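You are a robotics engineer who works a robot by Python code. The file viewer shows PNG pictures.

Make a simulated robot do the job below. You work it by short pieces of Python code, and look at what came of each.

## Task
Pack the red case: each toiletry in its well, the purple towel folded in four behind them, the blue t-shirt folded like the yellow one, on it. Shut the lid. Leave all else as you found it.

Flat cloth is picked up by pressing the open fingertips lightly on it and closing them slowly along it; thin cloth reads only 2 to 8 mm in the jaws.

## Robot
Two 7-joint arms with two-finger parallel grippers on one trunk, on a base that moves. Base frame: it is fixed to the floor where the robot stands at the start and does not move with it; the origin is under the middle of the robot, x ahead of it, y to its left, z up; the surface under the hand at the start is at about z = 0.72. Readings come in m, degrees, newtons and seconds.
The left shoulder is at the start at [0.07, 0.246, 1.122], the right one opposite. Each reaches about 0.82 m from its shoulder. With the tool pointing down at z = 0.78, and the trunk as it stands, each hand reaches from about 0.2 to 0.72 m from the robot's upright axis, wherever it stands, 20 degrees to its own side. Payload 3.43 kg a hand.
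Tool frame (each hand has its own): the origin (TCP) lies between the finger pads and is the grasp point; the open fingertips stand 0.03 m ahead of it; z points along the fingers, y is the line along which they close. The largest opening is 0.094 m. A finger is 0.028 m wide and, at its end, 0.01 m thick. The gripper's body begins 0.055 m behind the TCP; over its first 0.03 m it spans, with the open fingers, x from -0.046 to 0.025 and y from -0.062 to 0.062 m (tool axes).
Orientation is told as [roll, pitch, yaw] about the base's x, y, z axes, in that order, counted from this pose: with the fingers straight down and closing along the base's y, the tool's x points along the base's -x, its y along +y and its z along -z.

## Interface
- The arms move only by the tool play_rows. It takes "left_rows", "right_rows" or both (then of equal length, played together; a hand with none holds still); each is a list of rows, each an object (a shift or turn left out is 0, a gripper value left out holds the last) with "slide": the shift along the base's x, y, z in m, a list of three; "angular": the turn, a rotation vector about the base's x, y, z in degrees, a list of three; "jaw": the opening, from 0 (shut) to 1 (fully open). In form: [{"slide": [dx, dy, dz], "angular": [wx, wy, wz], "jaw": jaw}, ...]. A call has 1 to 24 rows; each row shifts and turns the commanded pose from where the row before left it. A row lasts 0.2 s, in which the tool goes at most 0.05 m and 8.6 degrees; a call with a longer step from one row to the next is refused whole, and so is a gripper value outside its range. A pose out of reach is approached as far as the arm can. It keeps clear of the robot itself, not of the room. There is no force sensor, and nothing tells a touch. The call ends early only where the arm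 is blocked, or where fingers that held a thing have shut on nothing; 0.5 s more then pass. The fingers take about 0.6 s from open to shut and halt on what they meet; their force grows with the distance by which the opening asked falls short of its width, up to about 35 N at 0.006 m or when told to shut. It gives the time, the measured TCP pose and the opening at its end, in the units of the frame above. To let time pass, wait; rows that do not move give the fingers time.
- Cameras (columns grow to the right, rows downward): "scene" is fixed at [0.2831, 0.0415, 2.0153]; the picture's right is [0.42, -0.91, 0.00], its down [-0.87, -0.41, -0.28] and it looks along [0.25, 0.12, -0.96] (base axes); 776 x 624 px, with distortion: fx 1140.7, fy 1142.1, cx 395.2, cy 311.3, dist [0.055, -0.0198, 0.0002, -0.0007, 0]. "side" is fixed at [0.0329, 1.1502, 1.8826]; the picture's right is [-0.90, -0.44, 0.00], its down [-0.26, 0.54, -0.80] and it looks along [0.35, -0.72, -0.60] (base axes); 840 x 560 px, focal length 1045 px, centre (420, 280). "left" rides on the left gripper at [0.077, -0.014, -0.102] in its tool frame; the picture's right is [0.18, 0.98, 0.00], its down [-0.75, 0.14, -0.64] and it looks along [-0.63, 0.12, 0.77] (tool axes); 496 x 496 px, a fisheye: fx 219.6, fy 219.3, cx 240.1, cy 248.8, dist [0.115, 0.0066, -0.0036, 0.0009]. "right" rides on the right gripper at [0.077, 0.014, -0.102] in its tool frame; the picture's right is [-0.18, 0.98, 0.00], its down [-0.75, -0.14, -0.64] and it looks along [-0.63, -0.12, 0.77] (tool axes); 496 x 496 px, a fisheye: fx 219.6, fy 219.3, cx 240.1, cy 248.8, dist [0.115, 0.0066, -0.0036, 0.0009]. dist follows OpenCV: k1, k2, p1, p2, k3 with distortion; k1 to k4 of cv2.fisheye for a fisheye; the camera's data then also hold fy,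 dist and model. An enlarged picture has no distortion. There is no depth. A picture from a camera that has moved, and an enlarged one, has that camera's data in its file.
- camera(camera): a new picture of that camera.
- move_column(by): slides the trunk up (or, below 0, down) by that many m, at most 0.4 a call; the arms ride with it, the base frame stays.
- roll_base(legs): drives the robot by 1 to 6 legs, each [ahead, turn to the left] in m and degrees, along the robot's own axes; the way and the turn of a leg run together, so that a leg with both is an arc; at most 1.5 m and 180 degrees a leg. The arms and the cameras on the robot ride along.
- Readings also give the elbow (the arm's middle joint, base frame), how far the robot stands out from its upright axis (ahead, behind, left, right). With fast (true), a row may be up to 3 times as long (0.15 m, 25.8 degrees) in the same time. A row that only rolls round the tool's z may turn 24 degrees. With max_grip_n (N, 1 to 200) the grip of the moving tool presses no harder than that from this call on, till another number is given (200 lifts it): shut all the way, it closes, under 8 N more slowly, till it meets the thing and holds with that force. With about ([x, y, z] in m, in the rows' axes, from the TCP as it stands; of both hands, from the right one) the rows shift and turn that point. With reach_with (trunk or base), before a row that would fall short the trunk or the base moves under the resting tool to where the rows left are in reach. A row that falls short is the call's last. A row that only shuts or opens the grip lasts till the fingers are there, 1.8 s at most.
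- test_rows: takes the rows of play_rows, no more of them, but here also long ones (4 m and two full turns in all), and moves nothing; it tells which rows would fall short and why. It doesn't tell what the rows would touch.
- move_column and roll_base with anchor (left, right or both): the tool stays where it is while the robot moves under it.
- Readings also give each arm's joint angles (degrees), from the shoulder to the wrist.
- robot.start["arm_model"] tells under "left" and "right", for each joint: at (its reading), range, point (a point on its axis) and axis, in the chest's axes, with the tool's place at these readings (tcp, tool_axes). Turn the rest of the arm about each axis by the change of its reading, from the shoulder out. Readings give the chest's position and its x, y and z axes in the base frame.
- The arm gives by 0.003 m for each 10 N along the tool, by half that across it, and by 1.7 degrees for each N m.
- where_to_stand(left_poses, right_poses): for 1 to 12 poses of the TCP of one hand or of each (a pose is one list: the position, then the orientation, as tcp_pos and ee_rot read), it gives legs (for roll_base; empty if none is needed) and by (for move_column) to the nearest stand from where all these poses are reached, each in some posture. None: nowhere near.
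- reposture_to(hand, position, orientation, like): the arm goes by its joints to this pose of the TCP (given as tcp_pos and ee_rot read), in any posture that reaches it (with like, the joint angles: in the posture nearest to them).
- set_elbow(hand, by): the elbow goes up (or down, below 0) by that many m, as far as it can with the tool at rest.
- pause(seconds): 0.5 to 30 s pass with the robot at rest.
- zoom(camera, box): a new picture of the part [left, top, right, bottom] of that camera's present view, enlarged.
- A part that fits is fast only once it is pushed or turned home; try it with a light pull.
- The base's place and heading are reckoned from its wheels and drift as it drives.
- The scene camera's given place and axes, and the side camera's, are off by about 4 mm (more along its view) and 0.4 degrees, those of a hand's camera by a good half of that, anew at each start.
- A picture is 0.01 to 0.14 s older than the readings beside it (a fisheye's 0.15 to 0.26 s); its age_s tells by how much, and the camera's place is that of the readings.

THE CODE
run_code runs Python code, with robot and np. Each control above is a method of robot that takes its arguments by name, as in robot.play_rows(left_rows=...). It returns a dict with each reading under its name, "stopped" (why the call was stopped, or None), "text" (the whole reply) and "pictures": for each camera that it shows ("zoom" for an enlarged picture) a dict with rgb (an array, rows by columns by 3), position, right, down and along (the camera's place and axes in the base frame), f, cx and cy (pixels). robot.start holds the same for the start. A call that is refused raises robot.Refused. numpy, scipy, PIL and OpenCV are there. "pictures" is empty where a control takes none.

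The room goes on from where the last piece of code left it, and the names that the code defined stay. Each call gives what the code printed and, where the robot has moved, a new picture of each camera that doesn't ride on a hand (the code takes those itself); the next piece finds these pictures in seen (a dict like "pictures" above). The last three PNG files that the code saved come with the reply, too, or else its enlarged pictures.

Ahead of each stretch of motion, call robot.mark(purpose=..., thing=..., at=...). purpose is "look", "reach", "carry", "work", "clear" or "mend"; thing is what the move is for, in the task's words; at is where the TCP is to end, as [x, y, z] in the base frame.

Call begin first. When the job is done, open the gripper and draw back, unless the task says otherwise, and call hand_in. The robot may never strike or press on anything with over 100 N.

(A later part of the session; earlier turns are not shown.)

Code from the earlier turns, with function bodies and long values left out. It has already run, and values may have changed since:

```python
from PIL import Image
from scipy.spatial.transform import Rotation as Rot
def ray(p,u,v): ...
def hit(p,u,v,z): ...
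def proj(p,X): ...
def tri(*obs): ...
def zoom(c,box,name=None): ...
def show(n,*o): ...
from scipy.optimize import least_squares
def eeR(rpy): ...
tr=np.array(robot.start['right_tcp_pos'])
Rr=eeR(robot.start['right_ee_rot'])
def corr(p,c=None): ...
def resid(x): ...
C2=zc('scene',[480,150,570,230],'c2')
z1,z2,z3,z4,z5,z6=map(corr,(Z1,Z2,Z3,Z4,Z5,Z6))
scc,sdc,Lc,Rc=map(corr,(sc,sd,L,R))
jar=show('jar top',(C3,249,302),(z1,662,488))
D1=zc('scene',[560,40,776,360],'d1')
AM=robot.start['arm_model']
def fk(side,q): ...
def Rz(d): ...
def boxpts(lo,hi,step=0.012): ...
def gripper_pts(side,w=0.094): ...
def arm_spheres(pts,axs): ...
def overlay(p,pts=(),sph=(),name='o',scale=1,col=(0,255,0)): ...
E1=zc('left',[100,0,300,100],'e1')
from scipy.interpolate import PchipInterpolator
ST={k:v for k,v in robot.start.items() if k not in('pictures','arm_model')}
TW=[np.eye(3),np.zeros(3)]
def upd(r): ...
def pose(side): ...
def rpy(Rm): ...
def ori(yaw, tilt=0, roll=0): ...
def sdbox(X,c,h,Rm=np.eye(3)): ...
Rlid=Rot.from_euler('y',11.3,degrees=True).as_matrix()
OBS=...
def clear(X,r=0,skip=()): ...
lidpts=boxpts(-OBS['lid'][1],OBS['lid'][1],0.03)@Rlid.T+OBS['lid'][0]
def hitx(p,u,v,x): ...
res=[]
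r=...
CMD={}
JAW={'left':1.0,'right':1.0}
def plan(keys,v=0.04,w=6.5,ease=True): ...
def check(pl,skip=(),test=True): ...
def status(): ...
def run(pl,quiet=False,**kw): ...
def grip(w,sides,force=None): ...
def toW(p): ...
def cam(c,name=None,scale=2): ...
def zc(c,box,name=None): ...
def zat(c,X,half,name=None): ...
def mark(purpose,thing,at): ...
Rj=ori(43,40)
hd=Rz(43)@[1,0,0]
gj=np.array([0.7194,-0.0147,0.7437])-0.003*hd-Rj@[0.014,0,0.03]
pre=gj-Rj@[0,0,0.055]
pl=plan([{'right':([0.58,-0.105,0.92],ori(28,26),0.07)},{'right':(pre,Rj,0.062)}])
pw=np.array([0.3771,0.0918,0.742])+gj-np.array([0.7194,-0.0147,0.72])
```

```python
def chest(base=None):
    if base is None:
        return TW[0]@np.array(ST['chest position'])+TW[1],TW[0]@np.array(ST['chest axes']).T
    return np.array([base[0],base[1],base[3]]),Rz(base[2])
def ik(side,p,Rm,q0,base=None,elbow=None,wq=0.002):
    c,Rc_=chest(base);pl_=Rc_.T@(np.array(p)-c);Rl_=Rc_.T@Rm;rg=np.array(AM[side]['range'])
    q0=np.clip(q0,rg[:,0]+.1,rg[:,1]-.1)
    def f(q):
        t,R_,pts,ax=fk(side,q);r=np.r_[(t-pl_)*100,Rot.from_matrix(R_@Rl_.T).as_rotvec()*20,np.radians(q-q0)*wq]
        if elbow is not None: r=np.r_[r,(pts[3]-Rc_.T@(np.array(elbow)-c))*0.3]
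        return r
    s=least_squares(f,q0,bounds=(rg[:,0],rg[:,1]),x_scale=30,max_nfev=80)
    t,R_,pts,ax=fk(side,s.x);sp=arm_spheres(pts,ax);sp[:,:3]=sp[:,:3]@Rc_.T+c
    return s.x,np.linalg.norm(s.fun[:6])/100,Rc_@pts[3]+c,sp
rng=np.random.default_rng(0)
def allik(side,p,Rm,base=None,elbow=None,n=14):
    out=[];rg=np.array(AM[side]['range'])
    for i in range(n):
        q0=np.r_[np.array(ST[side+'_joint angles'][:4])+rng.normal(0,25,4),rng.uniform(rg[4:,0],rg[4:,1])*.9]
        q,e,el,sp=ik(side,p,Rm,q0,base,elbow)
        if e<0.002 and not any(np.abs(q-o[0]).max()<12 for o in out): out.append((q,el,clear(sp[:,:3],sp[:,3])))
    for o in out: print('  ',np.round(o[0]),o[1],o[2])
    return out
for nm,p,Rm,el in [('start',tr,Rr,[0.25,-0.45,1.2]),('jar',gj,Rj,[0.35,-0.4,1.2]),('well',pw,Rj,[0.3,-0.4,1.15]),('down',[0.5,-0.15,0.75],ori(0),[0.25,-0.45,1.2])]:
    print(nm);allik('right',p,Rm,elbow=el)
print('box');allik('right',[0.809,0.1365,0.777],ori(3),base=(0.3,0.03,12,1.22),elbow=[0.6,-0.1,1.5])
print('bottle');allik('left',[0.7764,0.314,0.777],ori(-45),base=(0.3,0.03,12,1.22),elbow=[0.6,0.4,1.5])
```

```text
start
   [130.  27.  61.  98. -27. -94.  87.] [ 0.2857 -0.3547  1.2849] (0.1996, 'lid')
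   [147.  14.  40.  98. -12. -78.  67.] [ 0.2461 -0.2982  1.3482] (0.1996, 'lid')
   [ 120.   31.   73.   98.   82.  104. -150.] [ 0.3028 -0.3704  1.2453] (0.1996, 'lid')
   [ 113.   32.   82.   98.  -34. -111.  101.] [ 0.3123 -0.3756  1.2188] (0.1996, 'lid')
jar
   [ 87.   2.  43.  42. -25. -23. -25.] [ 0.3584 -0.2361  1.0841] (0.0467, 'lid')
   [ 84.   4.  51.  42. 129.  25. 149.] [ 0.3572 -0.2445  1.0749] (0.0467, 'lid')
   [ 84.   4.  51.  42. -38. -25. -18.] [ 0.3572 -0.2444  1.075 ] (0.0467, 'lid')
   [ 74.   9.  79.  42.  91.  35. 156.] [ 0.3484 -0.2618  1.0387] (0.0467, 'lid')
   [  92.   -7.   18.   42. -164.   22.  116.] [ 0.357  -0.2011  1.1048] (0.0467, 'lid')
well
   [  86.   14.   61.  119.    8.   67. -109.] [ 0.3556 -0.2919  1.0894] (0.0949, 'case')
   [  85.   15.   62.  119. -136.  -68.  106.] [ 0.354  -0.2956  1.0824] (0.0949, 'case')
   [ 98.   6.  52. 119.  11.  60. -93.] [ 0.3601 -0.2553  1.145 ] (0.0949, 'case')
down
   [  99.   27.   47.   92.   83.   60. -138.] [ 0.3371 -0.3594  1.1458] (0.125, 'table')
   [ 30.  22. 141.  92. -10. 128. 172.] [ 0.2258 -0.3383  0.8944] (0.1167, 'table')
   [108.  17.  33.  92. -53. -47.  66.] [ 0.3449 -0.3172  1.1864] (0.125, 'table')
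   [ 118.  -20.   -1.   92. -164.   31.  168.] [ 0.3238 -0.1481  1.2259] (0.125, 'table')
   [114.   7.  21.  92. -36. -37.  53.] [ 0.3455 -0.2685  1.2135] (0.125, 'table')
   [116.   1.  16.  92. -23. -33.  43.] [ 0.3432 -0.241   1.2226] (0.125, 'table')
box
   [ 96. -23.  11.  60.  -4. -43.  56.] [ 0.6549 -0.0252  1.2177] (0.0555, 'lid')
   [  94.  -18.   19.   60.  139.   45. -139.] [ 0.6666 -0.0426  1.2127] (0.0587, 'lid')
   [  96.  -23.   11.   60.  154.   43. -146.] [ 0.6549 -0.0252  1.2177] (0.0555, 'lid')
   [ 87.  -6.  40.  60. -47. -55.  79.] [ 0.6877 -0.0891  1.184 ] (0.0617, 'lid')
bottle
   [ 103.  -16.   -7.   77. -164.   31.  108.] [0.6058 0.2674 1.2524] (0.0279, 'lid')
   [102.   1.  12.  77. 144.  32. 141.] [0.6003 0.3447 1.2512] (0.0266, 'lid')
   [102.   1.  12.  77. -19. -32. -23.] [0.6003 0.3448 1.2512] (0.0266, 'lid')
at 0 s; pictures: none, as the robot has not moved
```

```python
def jpath(side,q1,skip=(),q0=None):
    q0=np.array(ST[side+'_joint angles']) if q0 is None else q0;c,Rc_=chest();m=[]
    for s in np.linspace(0,1,21):
        t,R_,pts,ax=fk(side,q0+(q1-q0)*s);G=(gripper_pts(side)@R_.T+t)@Rc_.T+c;sp=arm_spheres(pts,ax);sp[:,:3]=sp[:,:3]@Rc_.T+c
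        m.append((round(s,2),np.round(Rc_@t+c,3),clear(G,skip=skip),clear(sp[:,:3],sp[:,3],skip=skip)))
    return m
p1=np.array([0.61,-0.125,0.91])
q1,e,el,sp=ik('right',p1,Rj,np.array([100,10,50,70,-40,-40,0.]),elbow=[0.35,-0.33,1.15]);print(q1,e,el)
for m in jpath('right',q1)[::2]: print(m)
def simik(side,pl,q0=None,base=None,every=2,skip=()):
    q=np.array(ST[side+'_joint angles']) if q0 is None else q0
    for i,(p,Rm,j) in enumerate(pl['poses'][side]):
        q,e,el,sp=ik(side,p,Rm,q,base,wq=0.05)
        if i%every==0 or i==pl['N']: print(i,np.round(p,3),np.round(q),round(e,4),np.round(el,2),clear(sp[:,:3],sp[:,3],skip=skip))
    return q
CMD['right']=(p1,Rj)
for yw in (43,70):
    Rw=ori(yw,40)
    simik('right',plan([{'right':(pre,Rj,0.062)},{'right':(gj,)},{'right':(pre,)},{'right':([0.52,-0.07,0.86],)},{'right':(pw+[0,0,0.06],Rw)},{'right':(pw,)}]),q1)
CMD.clear()
```

```text
[115.2642  38.047   46.1916  97.5393 -72.4975 -25.1908  16.2   ] 1.1113994018247838e-06 [ 0.2969 -0.4079  1.2067]
(np.float64(0.0), array([ 0.482, -0.086,  1.048]), (0.1357, 'lid'), (0.2002, 'lid'))
(np.float64(0.1), array([ 0.554, -0.109,  1.044]), (0.0759, 'lid'), (0.1825, 'lid'))
(np.float64(0.2), array([ 0.614, -0.119,  1.056]), (0.0681, 'lid'), (0.1713, 'lid'))
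(np.float64(0.3), array([ 0.657, -0.115,  1.076]), (0.0769, 'lid'), (0.1639, 'lid'))
(np.float64(0.4), array([ 0.679, -0.1  ,  1.093]), (0.0862, 'lid'), (0.1574, 'lid'))
(np.float64(0.5), array([ 0.683, -0.078,  1.097]), (0.0848, 'lid'), (0.1499, 'lid'))
(np.float64(0.6), array([ 0.671, -0.059,  1.084]), (0.0644, 'lid'), (0.1421, 'lid'))
(np.float64(0.7), array([ 0.652, -0.049,  1.052]), (0.0247, 'lid'), (0.1367, 'lid'))
(np.float64(0.8), array([ 0.631, -0.056,  1.007]), (0.0073, 'lid'), (0.1376, 'lid'))
(np.float64(0.9), array([ 0.616, -0.081,  0.957]), (0.03, 'lid'), (0.1476, 'lid'))
(np.float64(1.0), array([ 0.61 , -0.125,  0.91 ]), (0.0689, 'lid'), (0.1656, 'lid'))
0 [ 0.61  -0.125  0.91 ] [115.  38.  46.  98. -72. -25.  16.] 0.0 [ 0.3  -0.41  1.21] (0.1656, 'lid')
2 [ 0.638 -0.095  0.877] [108.  30.  49.  87. -71. -23.  14.] 0.0 [ 0.33 -0.37  1.18] (0.1261, 'lid')
4 [ 0.684 -0.048  0.819] [ 92.  18.  57.  65. -65. -25.   4.] 0.0 [ 0.35 -0.31  1.12] (0.072, 'lid')
6 [ 0.709 -0.025  0.78 ] [ 81.   9.  65.  45. -59. -30.  -8.] 0.0 [ 0.35 -0.26  1.06] (0.0495, 'lid')
8 [ 0.665 -0.053  0.829] [ 97.  20.  52.  73. -69. -22.  11.] 0.0 [ 0.35 -0.32  1.14] (0.0774, 'lid')
10 [ 0.594 -0.065  0.851] [ 108.   28.   46.   96. -100.  -20.   45.] 0.0 [ 0.33 -0.36  1.18] (0.1141, 'lid')
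12 [ 0.524 -0.07   0.86 ] [ 107.   39.   51.  113. -118.  -32.   63.] 0.0 [ 0.3  -0.41  1.18] (0.1655, 'lid')
14 [ 0.46  -0.036  0.86 ] [ 103.   39.   56.  124. -127.  -45.   80.] 0.0 [ 0.31 -0.41  1.16] (0.1758, 'case')
16 [0.4   0.036 0.859] [  98.   26.   62.  127. -128.  -60.   98.] 0.0 [ 0.34 -0.35  1.15] (0.1541, 'case')
18 [0.369 0.083 0.858] [  95.   16.   65.  125. -125.  -68.  106.] 0.0 [ 0.36 -0.3   1.14] (0.1539, 'case')
20 [0.369 0.084 0.798] [  87.   14.   60.  119. -136.  -66.  108.] 0.0 [ 0.36 -0.29  1.09] (0.0949, 'case')
0 [ 0.61  -0.125  0.91 ] [115.  38.  46.  98. -72. -25.  16.] 0.0 [ 0.3  -0.41  1.21] (0.1656, 'lid')
2 [ 0.638 -0.095  0.877] [108.  30.  49.  87. -71. -23.  14.] 0.0 [ 0.33 -0.37  1.18] (0.1261, 'lid')
4 [ 0.684 -0.048  0.819] [ 92.  18.  57.  65. -65. -25.   4.] 0.0 [ 0.35 -0.31  1.12] (0.072, 'lid')
6 [ 0.709 -0.025  0.78 ] [ 81.   9.  65.  45. -59. -30.  -8.] 0.0 [ 0.35 -0.26  1.06] (0.0495, 'lid')
8 [ 0.665 -0.053  0.829] [ 97.  20.  52.  73. -69. -22.  11.] 0.0 [ 0.35 -0.32  1.14] (0.0774, 'lid')
10 [ 0.594 -0.065  0.851] [ 108.   28.   46.   96. -100.  -20.   45.] 0.0 [ 0.33 -0.36  1.18] (0.1141, 'lid')
12 [ 0.524 -0.07   0.86 ] [ 107.   39.   51.  113. -118.  -32.   63.] 0.0 [ 0.3  -0.41  1.18] (0.1655, 'lid')
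14 [ 0.46  -0.036  0.86 ] [ 105.   40.   54.  123. -125.  -37.   70.] 0.0 [ 0.3  -0.41  1.17] (0.1786, 'case')
16 [0.4   0.036 0.859] [ 103.   29.   57.  125. -125.  -38.   70.] 0.0 [ 0.33 -0.37  1.16] (0.157, 'case')
18 [0.369 0.083 0.858] [ 102.   21.   59.  122. -124.  -36.   67.] 0.0 [ 0.35 -0.33  1.17] (0.1513, 'case')
20 [0.369 0.084 0.798] [  91.   20.   58.  117. -134.  -36.   68.] 0.0 [ 0.35 -0.32  1.11] (0.0911, 'case')
at 0 s; pictures: none, as the robot has not moved
```

```python
p1=np.array([0.585,-0.175,0.91]);R1=ori(30,33)
q1,e,el,sp=ik('right',p1,R1,np.array([110,20,45,90,-50,-35,20.]),elbow=[0.33,-0.33,1.2]);print(q1,e,el)
m=jpath('right',q1);mc=min(a[2][0] for a in m);print(mc)
assert mc>0.04
mark('reach','cream jar',pre)
r=upd(robot.reposture_to(hand='right',position=p1.tolist(),orientation=rpy(R1).tolist(),like=q1.tolist()));print(r['stopped']);status()
pl=plan([{'right':(pre,Rj,0.062)}]);check(pl)
check(plan([{'right':(pre,Rj,0.062)},{'right':(gj,)},{'right':(pre,)},{'right':([0.52,-0.07,0.86],)},{'right':(pw+[0,0,0.06],ori(55,40))},{'right':(pw,)}]),skip=('case',))
```

```text
[130.9756  31.963   27.8037 104.8332 -72.2743 -22.5268  34.4149] 3.3458531221204888e-06 [ 0.2782 -0.3878  1.2684]
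0.0231
Traceback (most recent call last):
  File "code20", line 5, in <module>
    assert mc>0.04
           ^^^^^^^
AssertionError
at 0 s; pictures: none, as the robot has not moved
```

```python
for p1,R1 in [([0.56,-0.2,0.93],ori(30,30)),([0.56,-0.2,0.95],ori(30,25)),([0.58,-0.2,0.95],ori(35,30)),([0.55,-0.18,0.95],ori(30,20))]:
    q1,e,el,sp=ik('right',p1,R1,np.array([110,20,45,90,-50,-35,20.]),elbow=[0.33,-0.33,1.2])
    m=jpath('right',q1);print(p1,np.round(q1),min(m,key=lambda a:a[2][0]))
```

```text
[0.56, -0.2, 0.93] [138.  37.  25. 110. -65. -28.  28.] (np.float64(0.7), array([ 0.623, -0.094,  1.054]), (0.0493, 'lid'), (0.184, 'lid'))
[0.56, -0.2, 0.95] [134.  42.  35. 107. -60. -45.  30.] (np.float64(0.75), array([ 0.595, -0.078,  1.052]), (0.0649, 'lid'), (0.1891, 'lid'))
[0.58, -0.2, 0.95] [134.  40.  32. 104. -55. -36.  16.] (np.float64(0.75), array([ 0.624, -0.097,  1.057]), (0.0566, 'lid'), (0.1911, 'lid'))
[0.55, -0.18, 0.95] [131.  40.  41. 106. -58. -54.  35.] (np.float64(0.7), array([ 0.589, -0.038,  1.072]), (0.0557, 'lid'), (0.174, 'lid'))
at 0 s; pictures: none, as the robot has not moved
```

```python
p1=np.array([0.58,-0.2,0.95]);R1=ori(35,30)
q1,e,el,sp=ik('right',p1,R1,np.array([110,20,45,90,-50,-35,20.]),elbow=[0.33,-0.33,1.2])
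mark('reach','cream jar',pre)
r=upd(robot.reposture_to(hand='right',position=p1.tolist(),orientation=rpy(R1).tolist(),like=q1.tolist()));print(r['stopped']);status()
pl=plan([{'right':(pre,Rj,0.062)}]);check(pl)
check(plan([{'right':(pre,Rj,0.062)},{'right':(gj,)},{'right':(pre,)},{'right':([0.52,-0.07,0.86],)},{'right':(pw+[0,0,0.06],ori(55,40))},{'right':(pw,)}]),skip=('case',))
H1=cam('right','h1')
```

```text
None
left [0.472  0.3216 1.1234] [0. 0. 0.] w 0.0941 elbow [0.181, 0.167, 1.379] q [161.9, -18.7, -27.7, 99.1, 51.3, -88.2, -4.5]
right [ 0.5798 -0.2     0.9498] [ -0.1 -30.1  34.9] w 0.0941 elbow [0.253, -0.415, 1.273] q [135.7, 38.5, 29.5, 104.2, -53.3, -33.7, 14.1]
t 3.5 base [-0.0008, -0.0014, -0.1] chest [0.0001, -0.0002, 1.1222]
right N 7 min clear (0.0119, 'handle', 7)
every row is in reach
right N 22 min clear (0.0049, 'handle', 8)
every row is in reach
at 4 s; pictures: scene, side, h1.png
```

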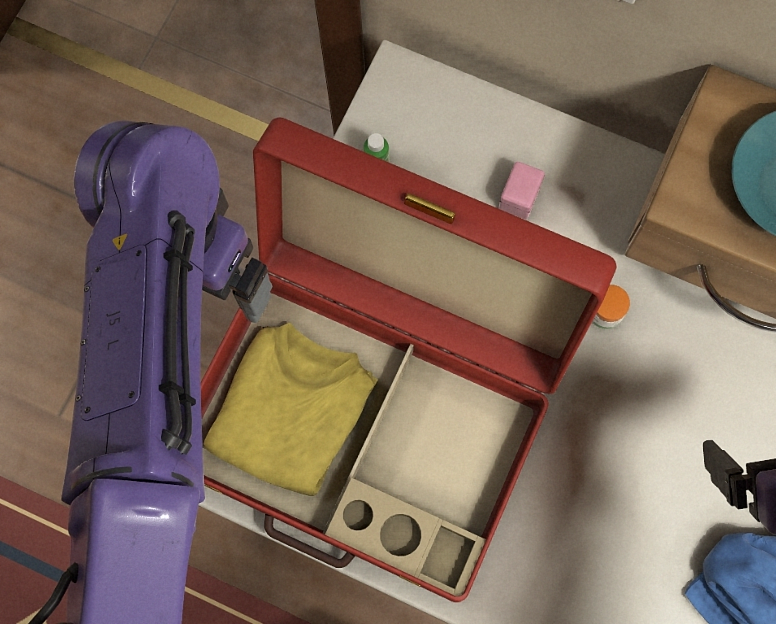

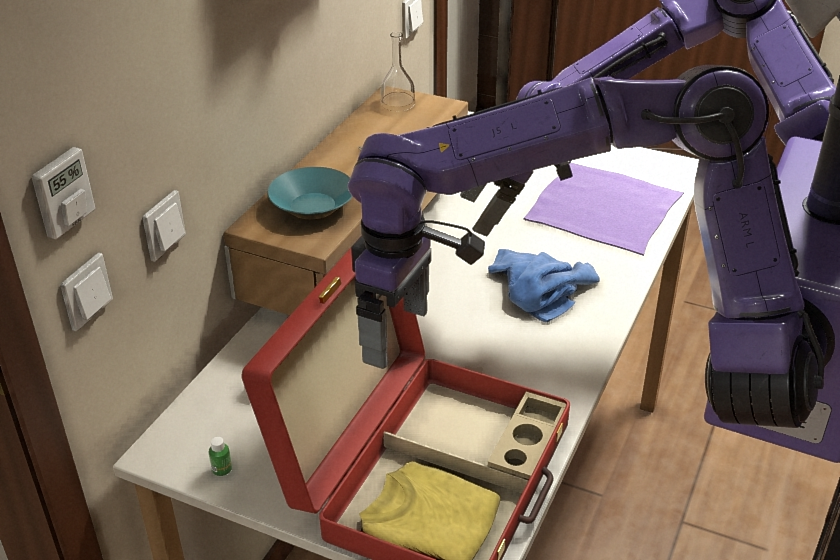

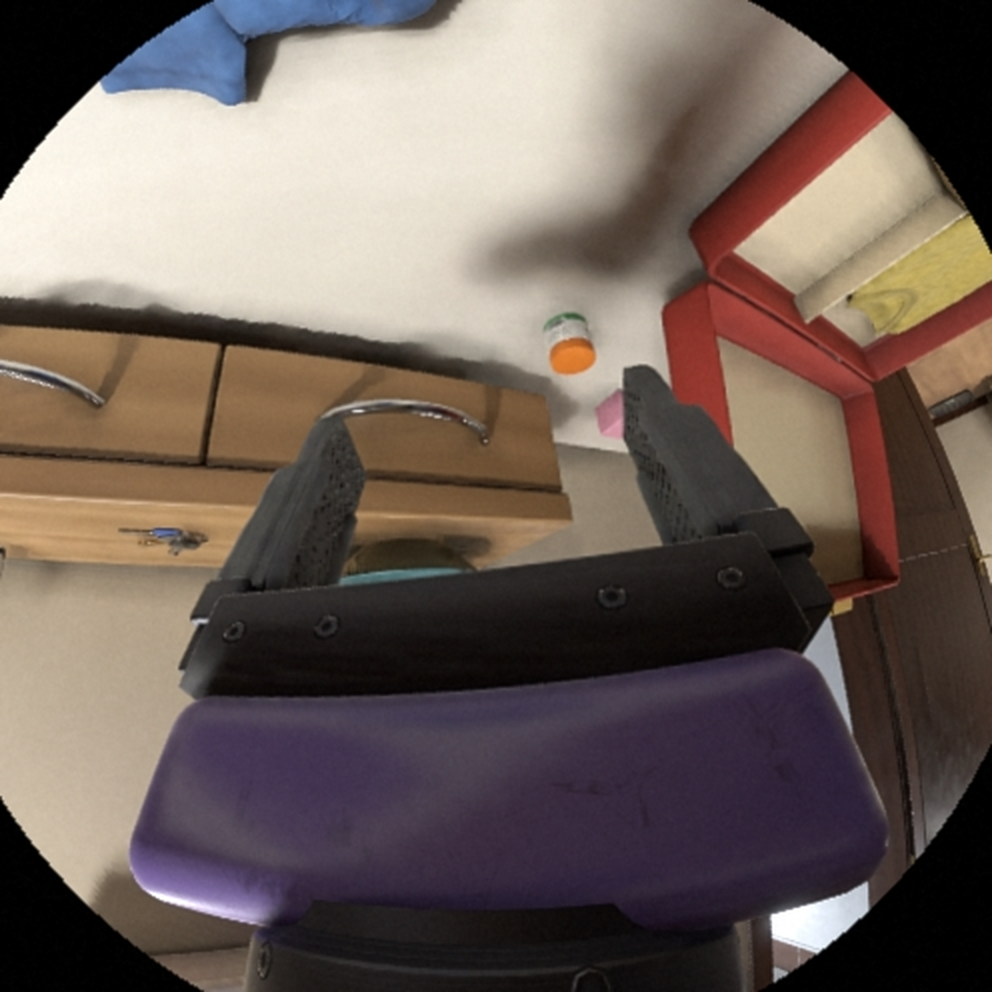

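```python
show('mount',(D1,598,442),(H1,485.5/2,440/2))
def circ(c,r,z,n=48):
    t=np.linspace(0,2*np.pi,n,endpoint=False);return np.c_[c[0]+r*np.cos(t),c[1]+r*np.sin(t),z+0*t]
J1=zat('right',[0.72,-0.0147,0.745],40)
overlay(J1,np.vstack([circ(jar,0.0208,0.761),circ(jar,0.0208,0.72)]),name='o1',scale=2)
OBS['handle']=(np.array([0.757,-0.35,0.828]),np.array([0.017,0.255,0.012]),np.eye(3))
pl=plan([{'right':(pre+[-0.035,-0.045,0.04],ori(41,38),0.07)},{'right':(pre,Rj,0.062)}]);check(pl)
run(pl)
J2=zat('right',[0.72,-0.0147,0.745],70)
overlay(J2,np.vstack([circ(jar,0.0208,0.761),circ(jar,0.0208,0.72)]),name='o2',scale=2)
H2=cam('right','h2')
```

```text
mount [ 0.7818 -0.0832  0.8151] [0.0023, 0.0023]
right N 7 min clear (0.021, 'lid', 7)
every row is in reach
right err [ 0.0002 -0.     -0.0002] ang 0.28 w 0.0611
left [0.4722 0.3218 1.1233] [0. 0. 0.] w 0.0941 elbow [0.181, 0.167, 1.379] q [161.9, -18.7, -27.7, 99.1, 51.3, -88.2, -4.5]
right [ 0.6853 -0.0467  0.8176] [  0.2 -39.8  43. ] w 0.0611 elbow [0.357, -0.296, 1.13] q [95.4, 14.4, 49.0, 63.7, -52.7, -21.2, -3.2]
t 5.7 base [-0.0008, -0.0014, -0.1] chest [0.0003, 0.0, 1.1222]
at 6 s; pictures: scene, side, o1.png, o2.png, h2.png
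```

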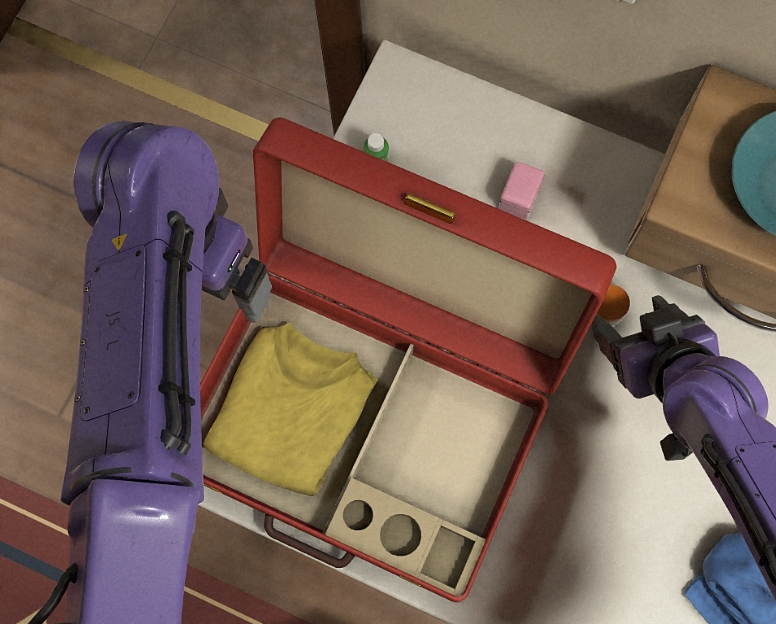

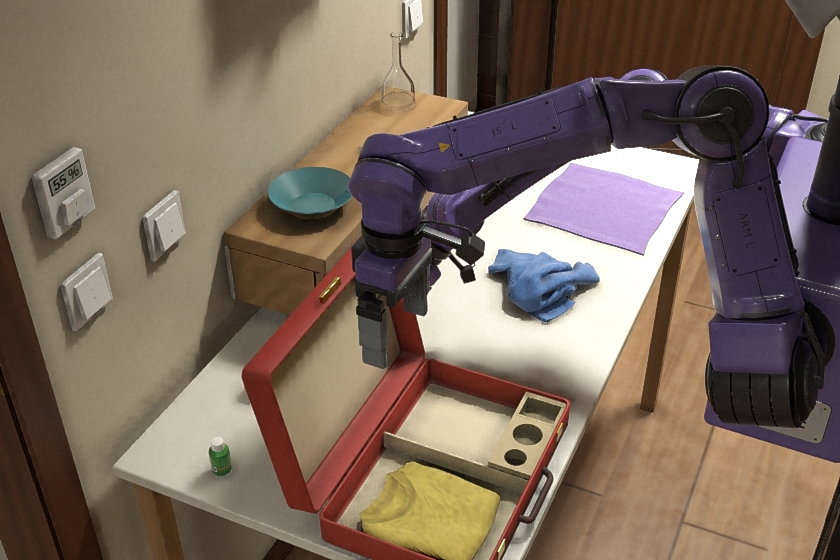

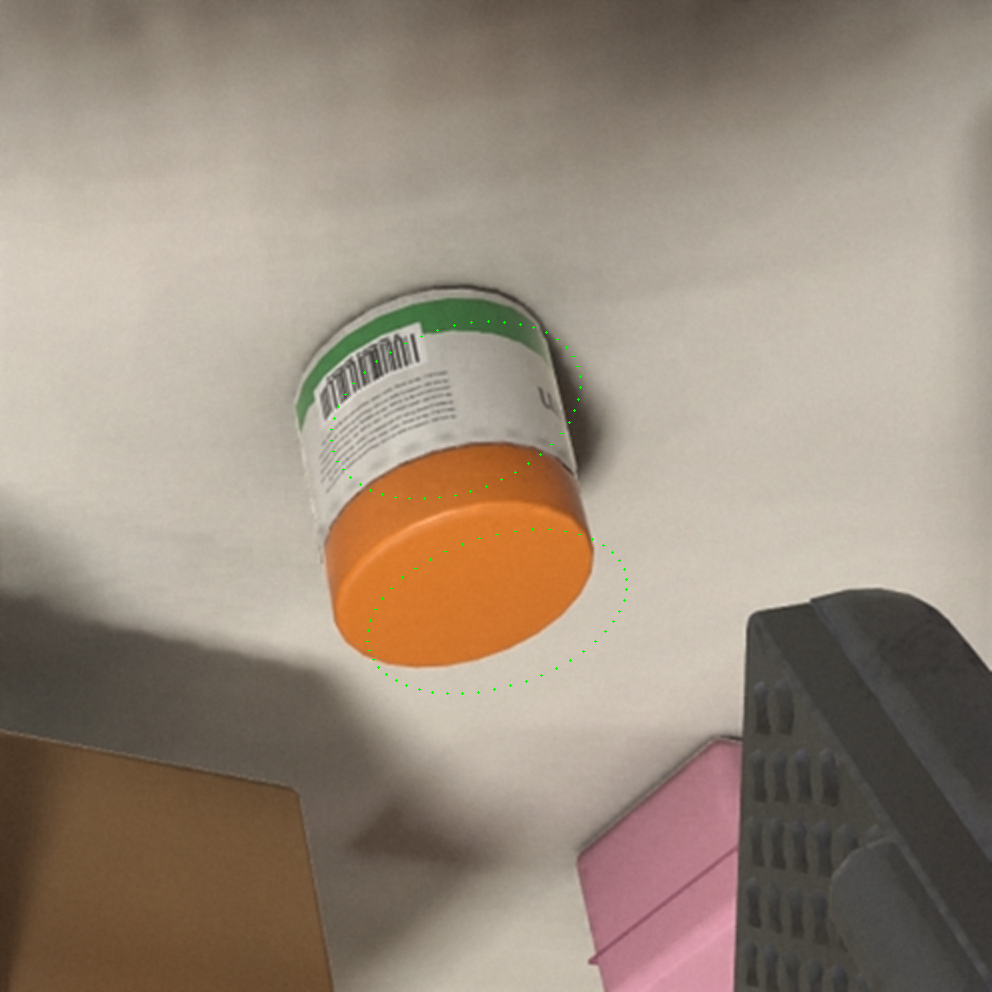

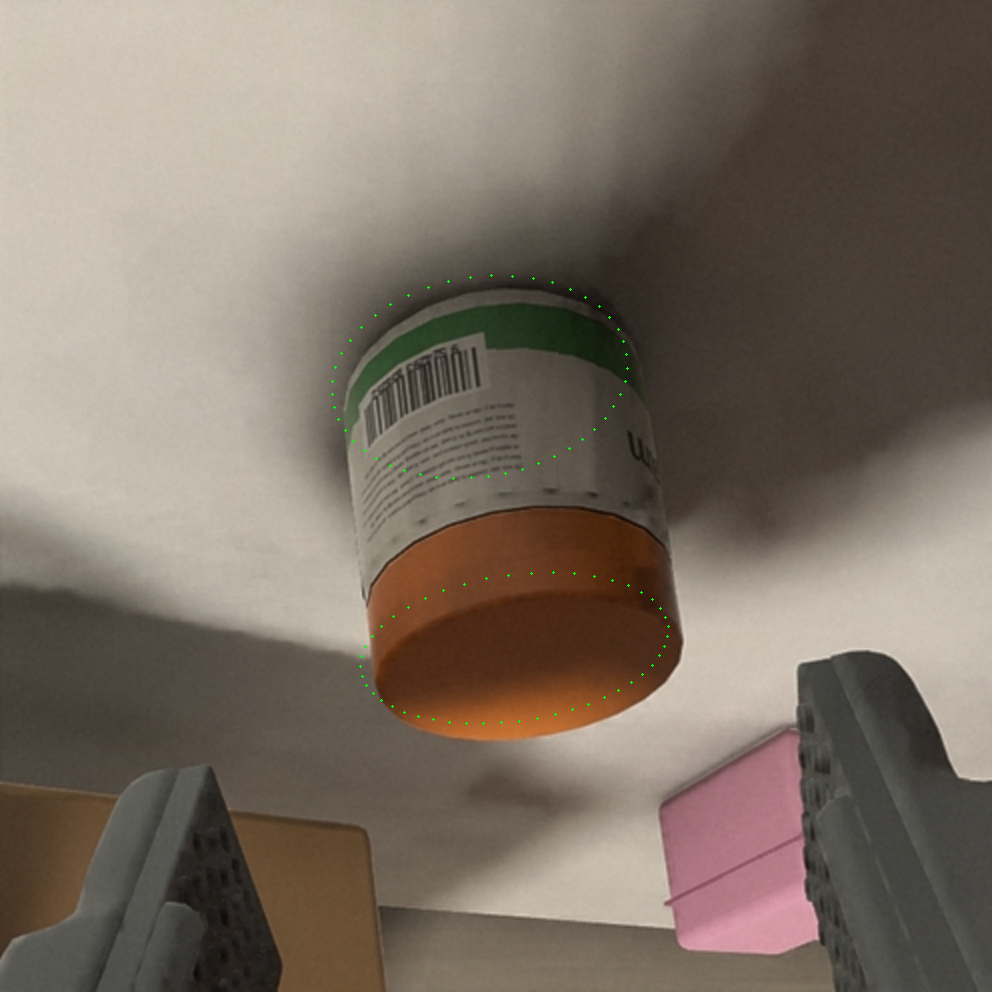

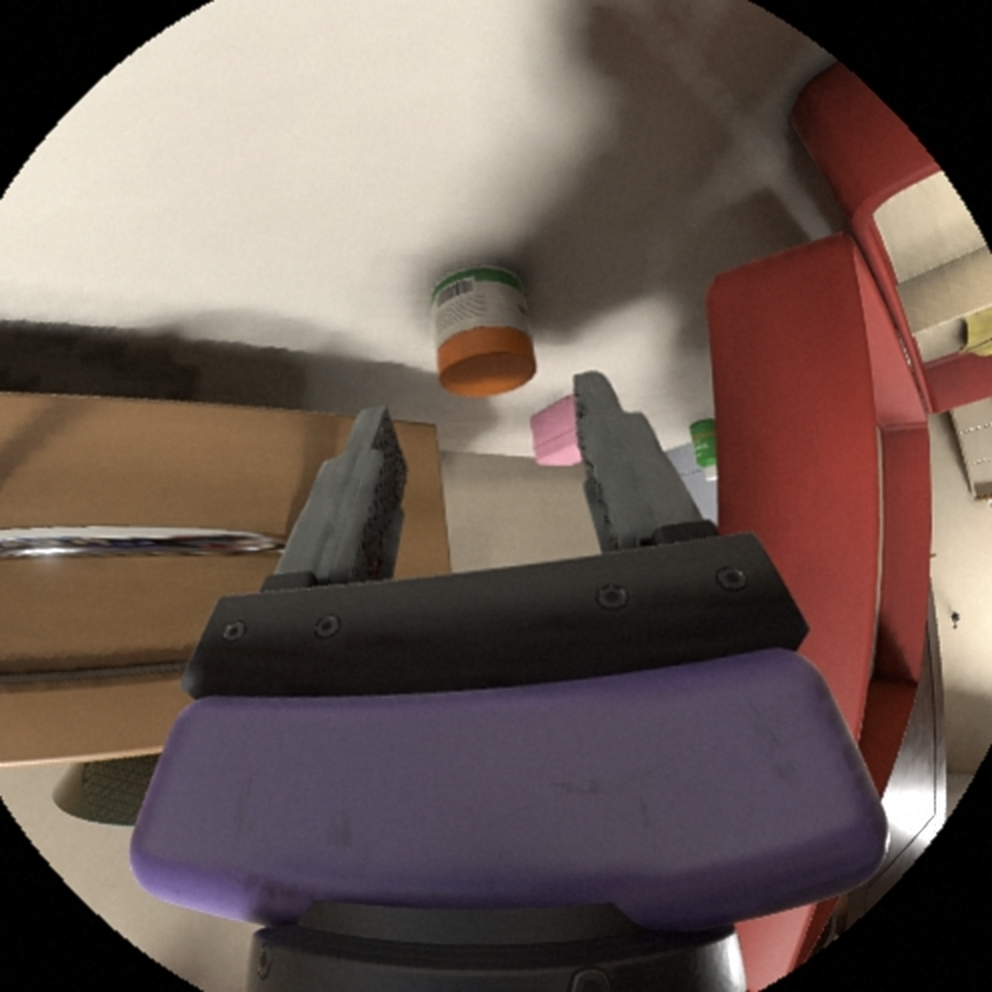

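```python
J2b=zat('right',[0.72,-0.0147,0.745],70)
print({k:v for k,v in J2b.items() if k!='rgb'});print(np.abs(J2b['rgb'].astype(int)-J2['rgb']).mean(),J2['position'],J1['position'],H1['position'],J1['age_s'])
overlay(J2b,np.vstack([circ(jar,0.0208,0.761),circ(jar,0.0208,0.72)]),name='o2',scale=2)
J3=zat('right',[0.809,0.1365,0.74],25,'j3')
J4=zat('scene',[0.70,-0.03,0.79],60)
p,Rm=pose('right');h=ST['right_width']/2
overlay(J4,np.vstack([circ(jar,0.0208,0.761),np.array([[x,y,.03] for x in(-.014,.014) for y in (-h-.01,-h,h,h+.01)])@Rm.T+p]),name='o3',scale=1)
```

```text
{'position': array([ 0.5876, -0.1209,  0.8464]), 'right': array([-0.57  ,  0.8134,  0.1169]), 'down': array([0.2166, 0.0114, 0.9763]), 'along': array([ 0.7926,  0.5818, -0.1827]), 'f': 672.6, 'cx': 251.9, 'cy': 525.8, 'age_s': 0.188, 'cam': 'right'}
6.363372030003468 [ 0.5876 -0.1209  0.8464] [ 0.4776 -0.2553  0.9987] [ 0.4776 -0.2553  0.9987] 0.193
at 6 s; pictures: o2.png, j3.png, o3.png
```

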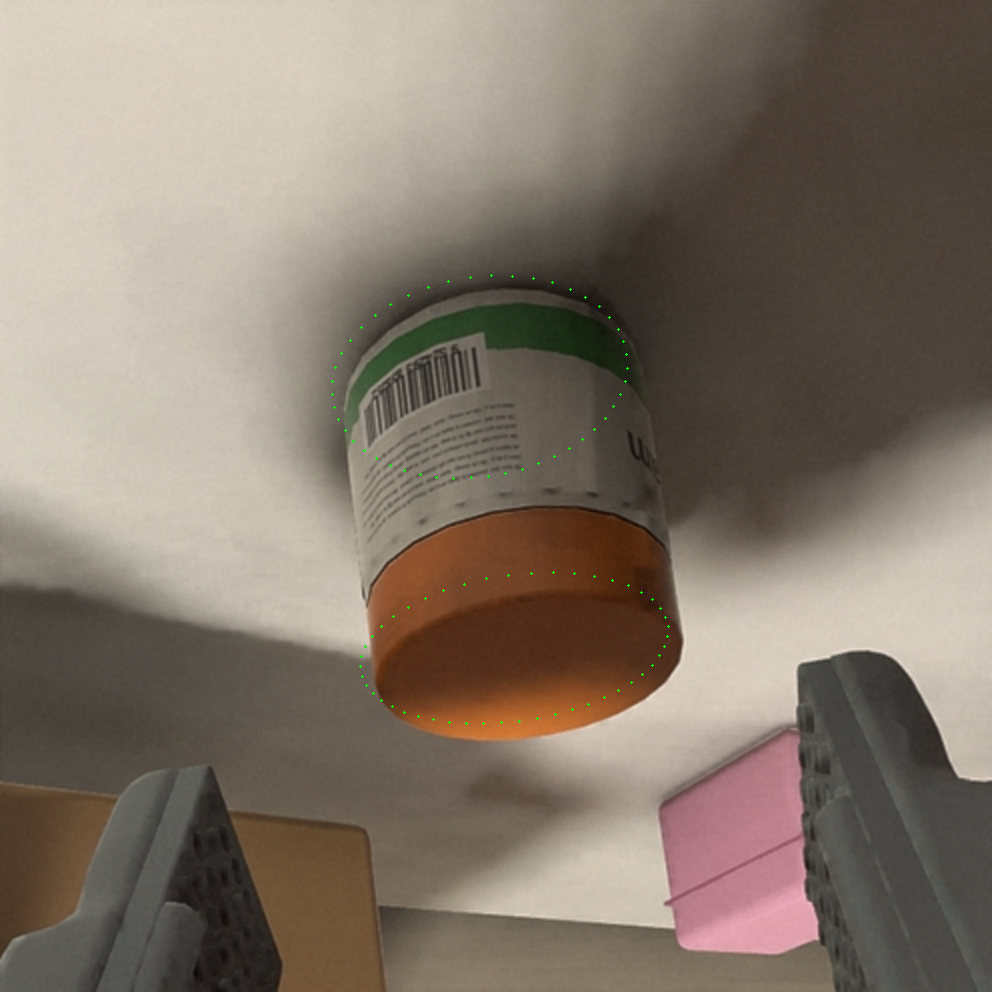

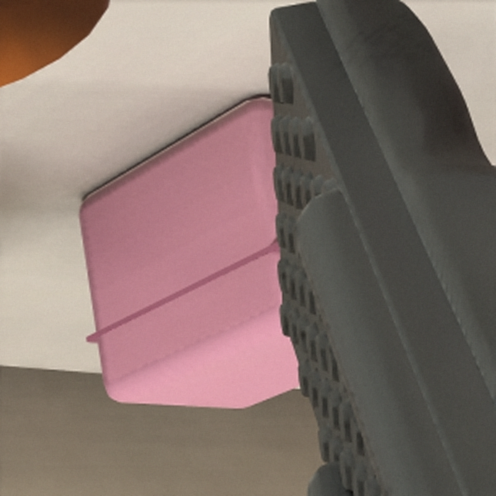

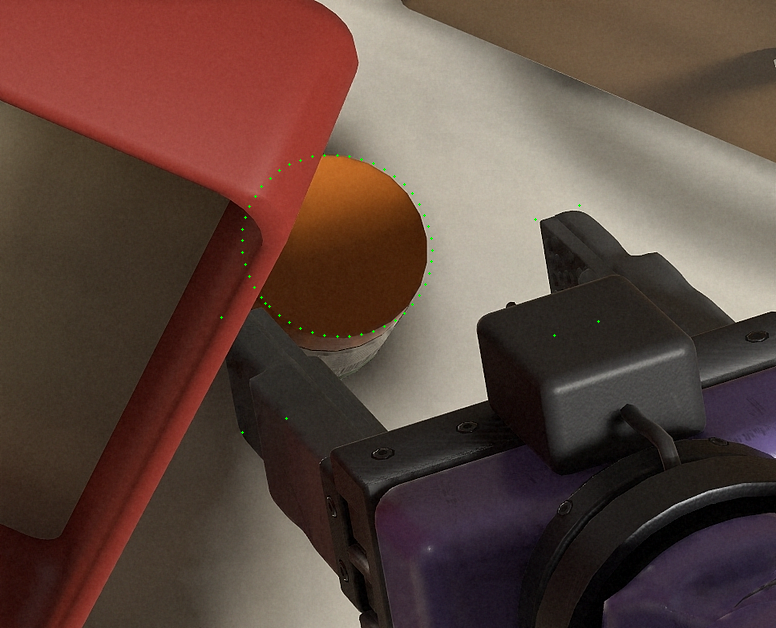

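```python
s_=show('seam',(C2,544,194),(J3,86,339))
print('box top/bottom',hitx(J3,108,406,s_[0]),hitx(J3,78,200,s_[0]))
jar=np.array([0.7189,-0.0135,0.762])
gj=np.array([jar[0],jar[1],0.745])-0.003*hd-Rj@[0.014,0,0.03]
mark('reach','cream jar',gj)
pl=plan([{'right':(gj,Rj,0.056)}],v=0.016);check(pl);run(pl,quiet=True)
grip(0,['right'],force=14)
J5=zat('right',[0.72,-0.0147,0.745],80)
overlay(J5,np.vstack([circ(jar,0.0208,0.762),circ(jar,0.0208,0.721)]),name='o1',scale=2)
J6=zat('scene',[0.71,-0.02,0.77],50)
overlay(J6,np.vstack([circ(jar,0.0208,0.762)]),name='o3',scale=1);status()
```

```text
seam [0.8355 0.1185 0.7486] [0.0, 0.0]
box top/bottom [0.8355 0.1216 0.7617] [0.8355 0.1217 0.72  ]
right N 4 min clear (0.014, 'shelf', 4)
every row is in reach
grip None [0.04]
left [0.472  0.3219 1.1234] [0. 0. 0.] w 0.0941 elbow [0.181, 0.1669, 1.379] q [161.9, -18.7, -27.7, 99.1, 51.3, -88.2, -4.5]
right [ 0.7113 -0.0214  0.7773] [  0.2 -39.7  43.1] w 0.04 elbow [0.356, -0.249, 1.067] q [82.1, 5.5, 58.2, 41.7, -47.2, -28.2, -14.4]
t 8.4 base [-0.0008, -0.0014, -0.1] chest [0.0001, 0.0, 1.1222]
at 8 s; pictures: scene, side, o1.png, o3.png
```

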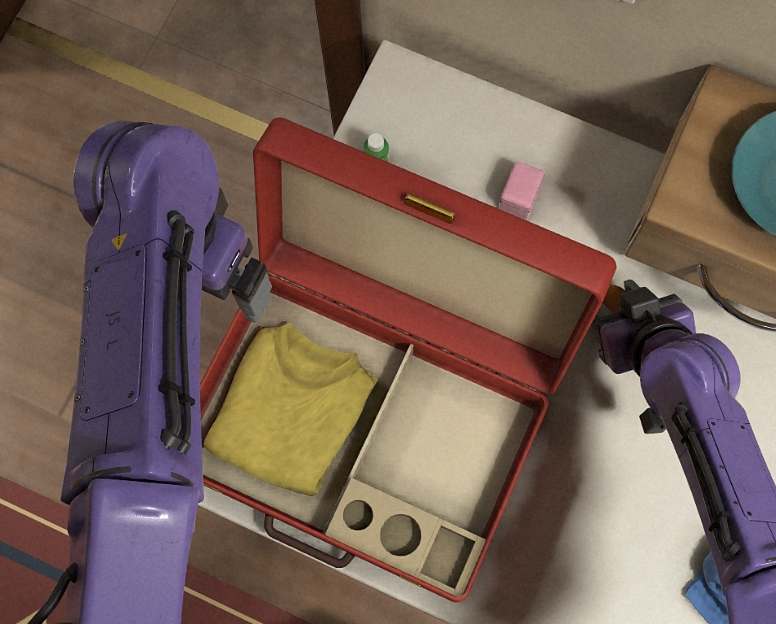

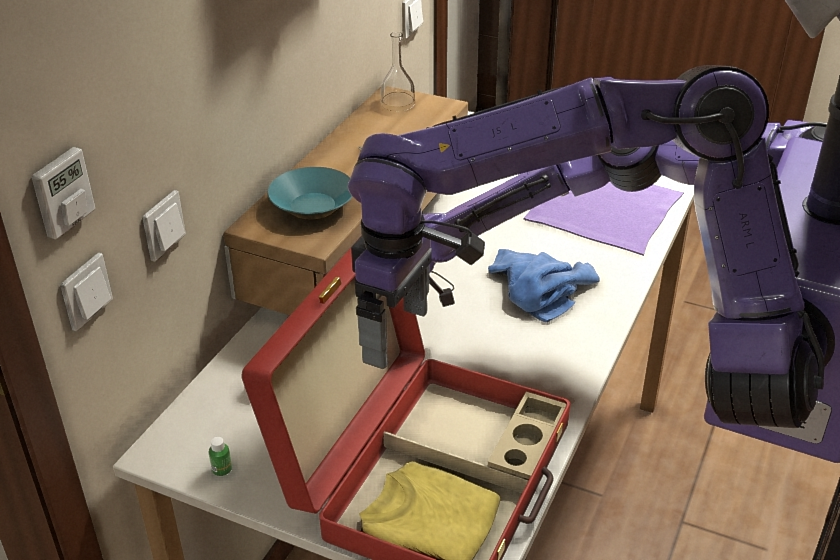

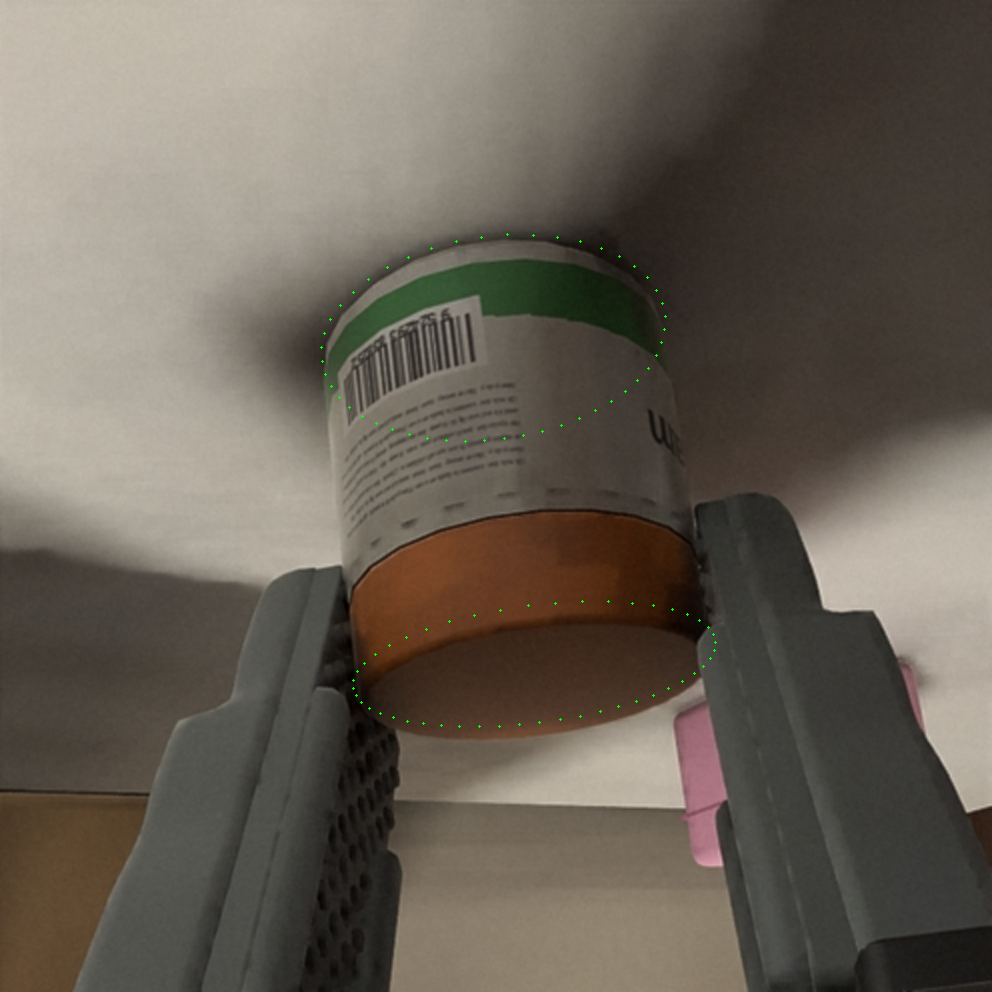

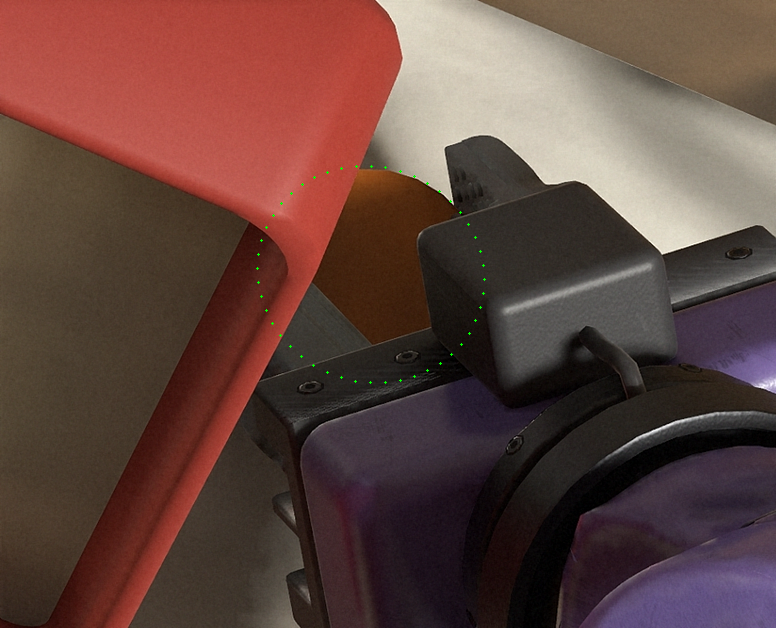

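```python
p,Rm=pose('right');Rj=CMD['right'][1];ob=Rj.T@(np.array([jar[0],jar[1],0.721])-CMD['right'][0]);print(ob)
wb=np.array([0.3771,0.0918,0.762]);ws=np.array([0.3764,0.1428,0.762]);wr=np.array([0.3783,0.0360,0.762])
Rw=ori(55,40);hov=wb+[0,0,0.010]-Rw@ob
mark('carry','cream jar',hov-[0,0,0.03])
pl=plan([{'right':(gj+[-0.02,-0.028,0.03],),'v':0.025},{'right':([0.62,-0.075,0.845],)},{'right':([0.50,-0.04,0.865],ori(48,40))},{'right':(hov+[0.01,-0.01,0.03],Rw)},{'right':(hov,Rw),'v':0.018}])
check(pl,skip=('table',));run(pl)
K1=zat('right',wb+[0,0,0.015],80)
p,Rm=pose('right');b=p+Rm@ob;print(b)
overlay(K1,np.vstack([circ(wb,0.0224,0.762),circ(ws,0.0163,0.762),circ(b,0.0208,b[2])]),name='o1',scale=2)
K2=zat('scene',wb,55)
overlay(K2,np.vstack([circ(wb,0.0224,0.762),circ(b,0.0208,b[2]+0.043)]),name='o2',scale=1)
K3=zat('side',wb+[0,0,0.02],40)
overlay(K3,np.vstack([circ(wb,0.0224,0.762),circ(b,0.0208,b[2]),circ(b,0.0208,b[2]+0.043)]),name='o3',scale=1)
```

```text
[ 0.0271 -0.      0.0503]
right N 14 min clear (0.0151, 'lid', 0)
every row is in reach
right err [ 0.0005 -0.0003  0.0002] ang 0.23 w 0.0398
left [0.4723 0.322  1.1233] [0. 0. 0.] w 0.0941 elbow [0.181, 0.166, 1.379] q [161.9, -18.7, -27.7, 99.1, 51.3, -88.1, -4.5]
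right [0.371  0.082  0.8282] [  0.3 -40.   54.8] w 0.0398 elbow [0.32, -0.191, 1.262] q [123.6, -7.3, 40.0, 121.9, 6.0, 34.5, -58.5]
t 12.7 base [-0.0008, -0.0014, -0.1] chest [0.0004, 0.0001, 1.1227]
[0.3774 0.0916 0.7722]
at 13 s; pictures: scene, side, o1.png, o2.png, o3.png
```

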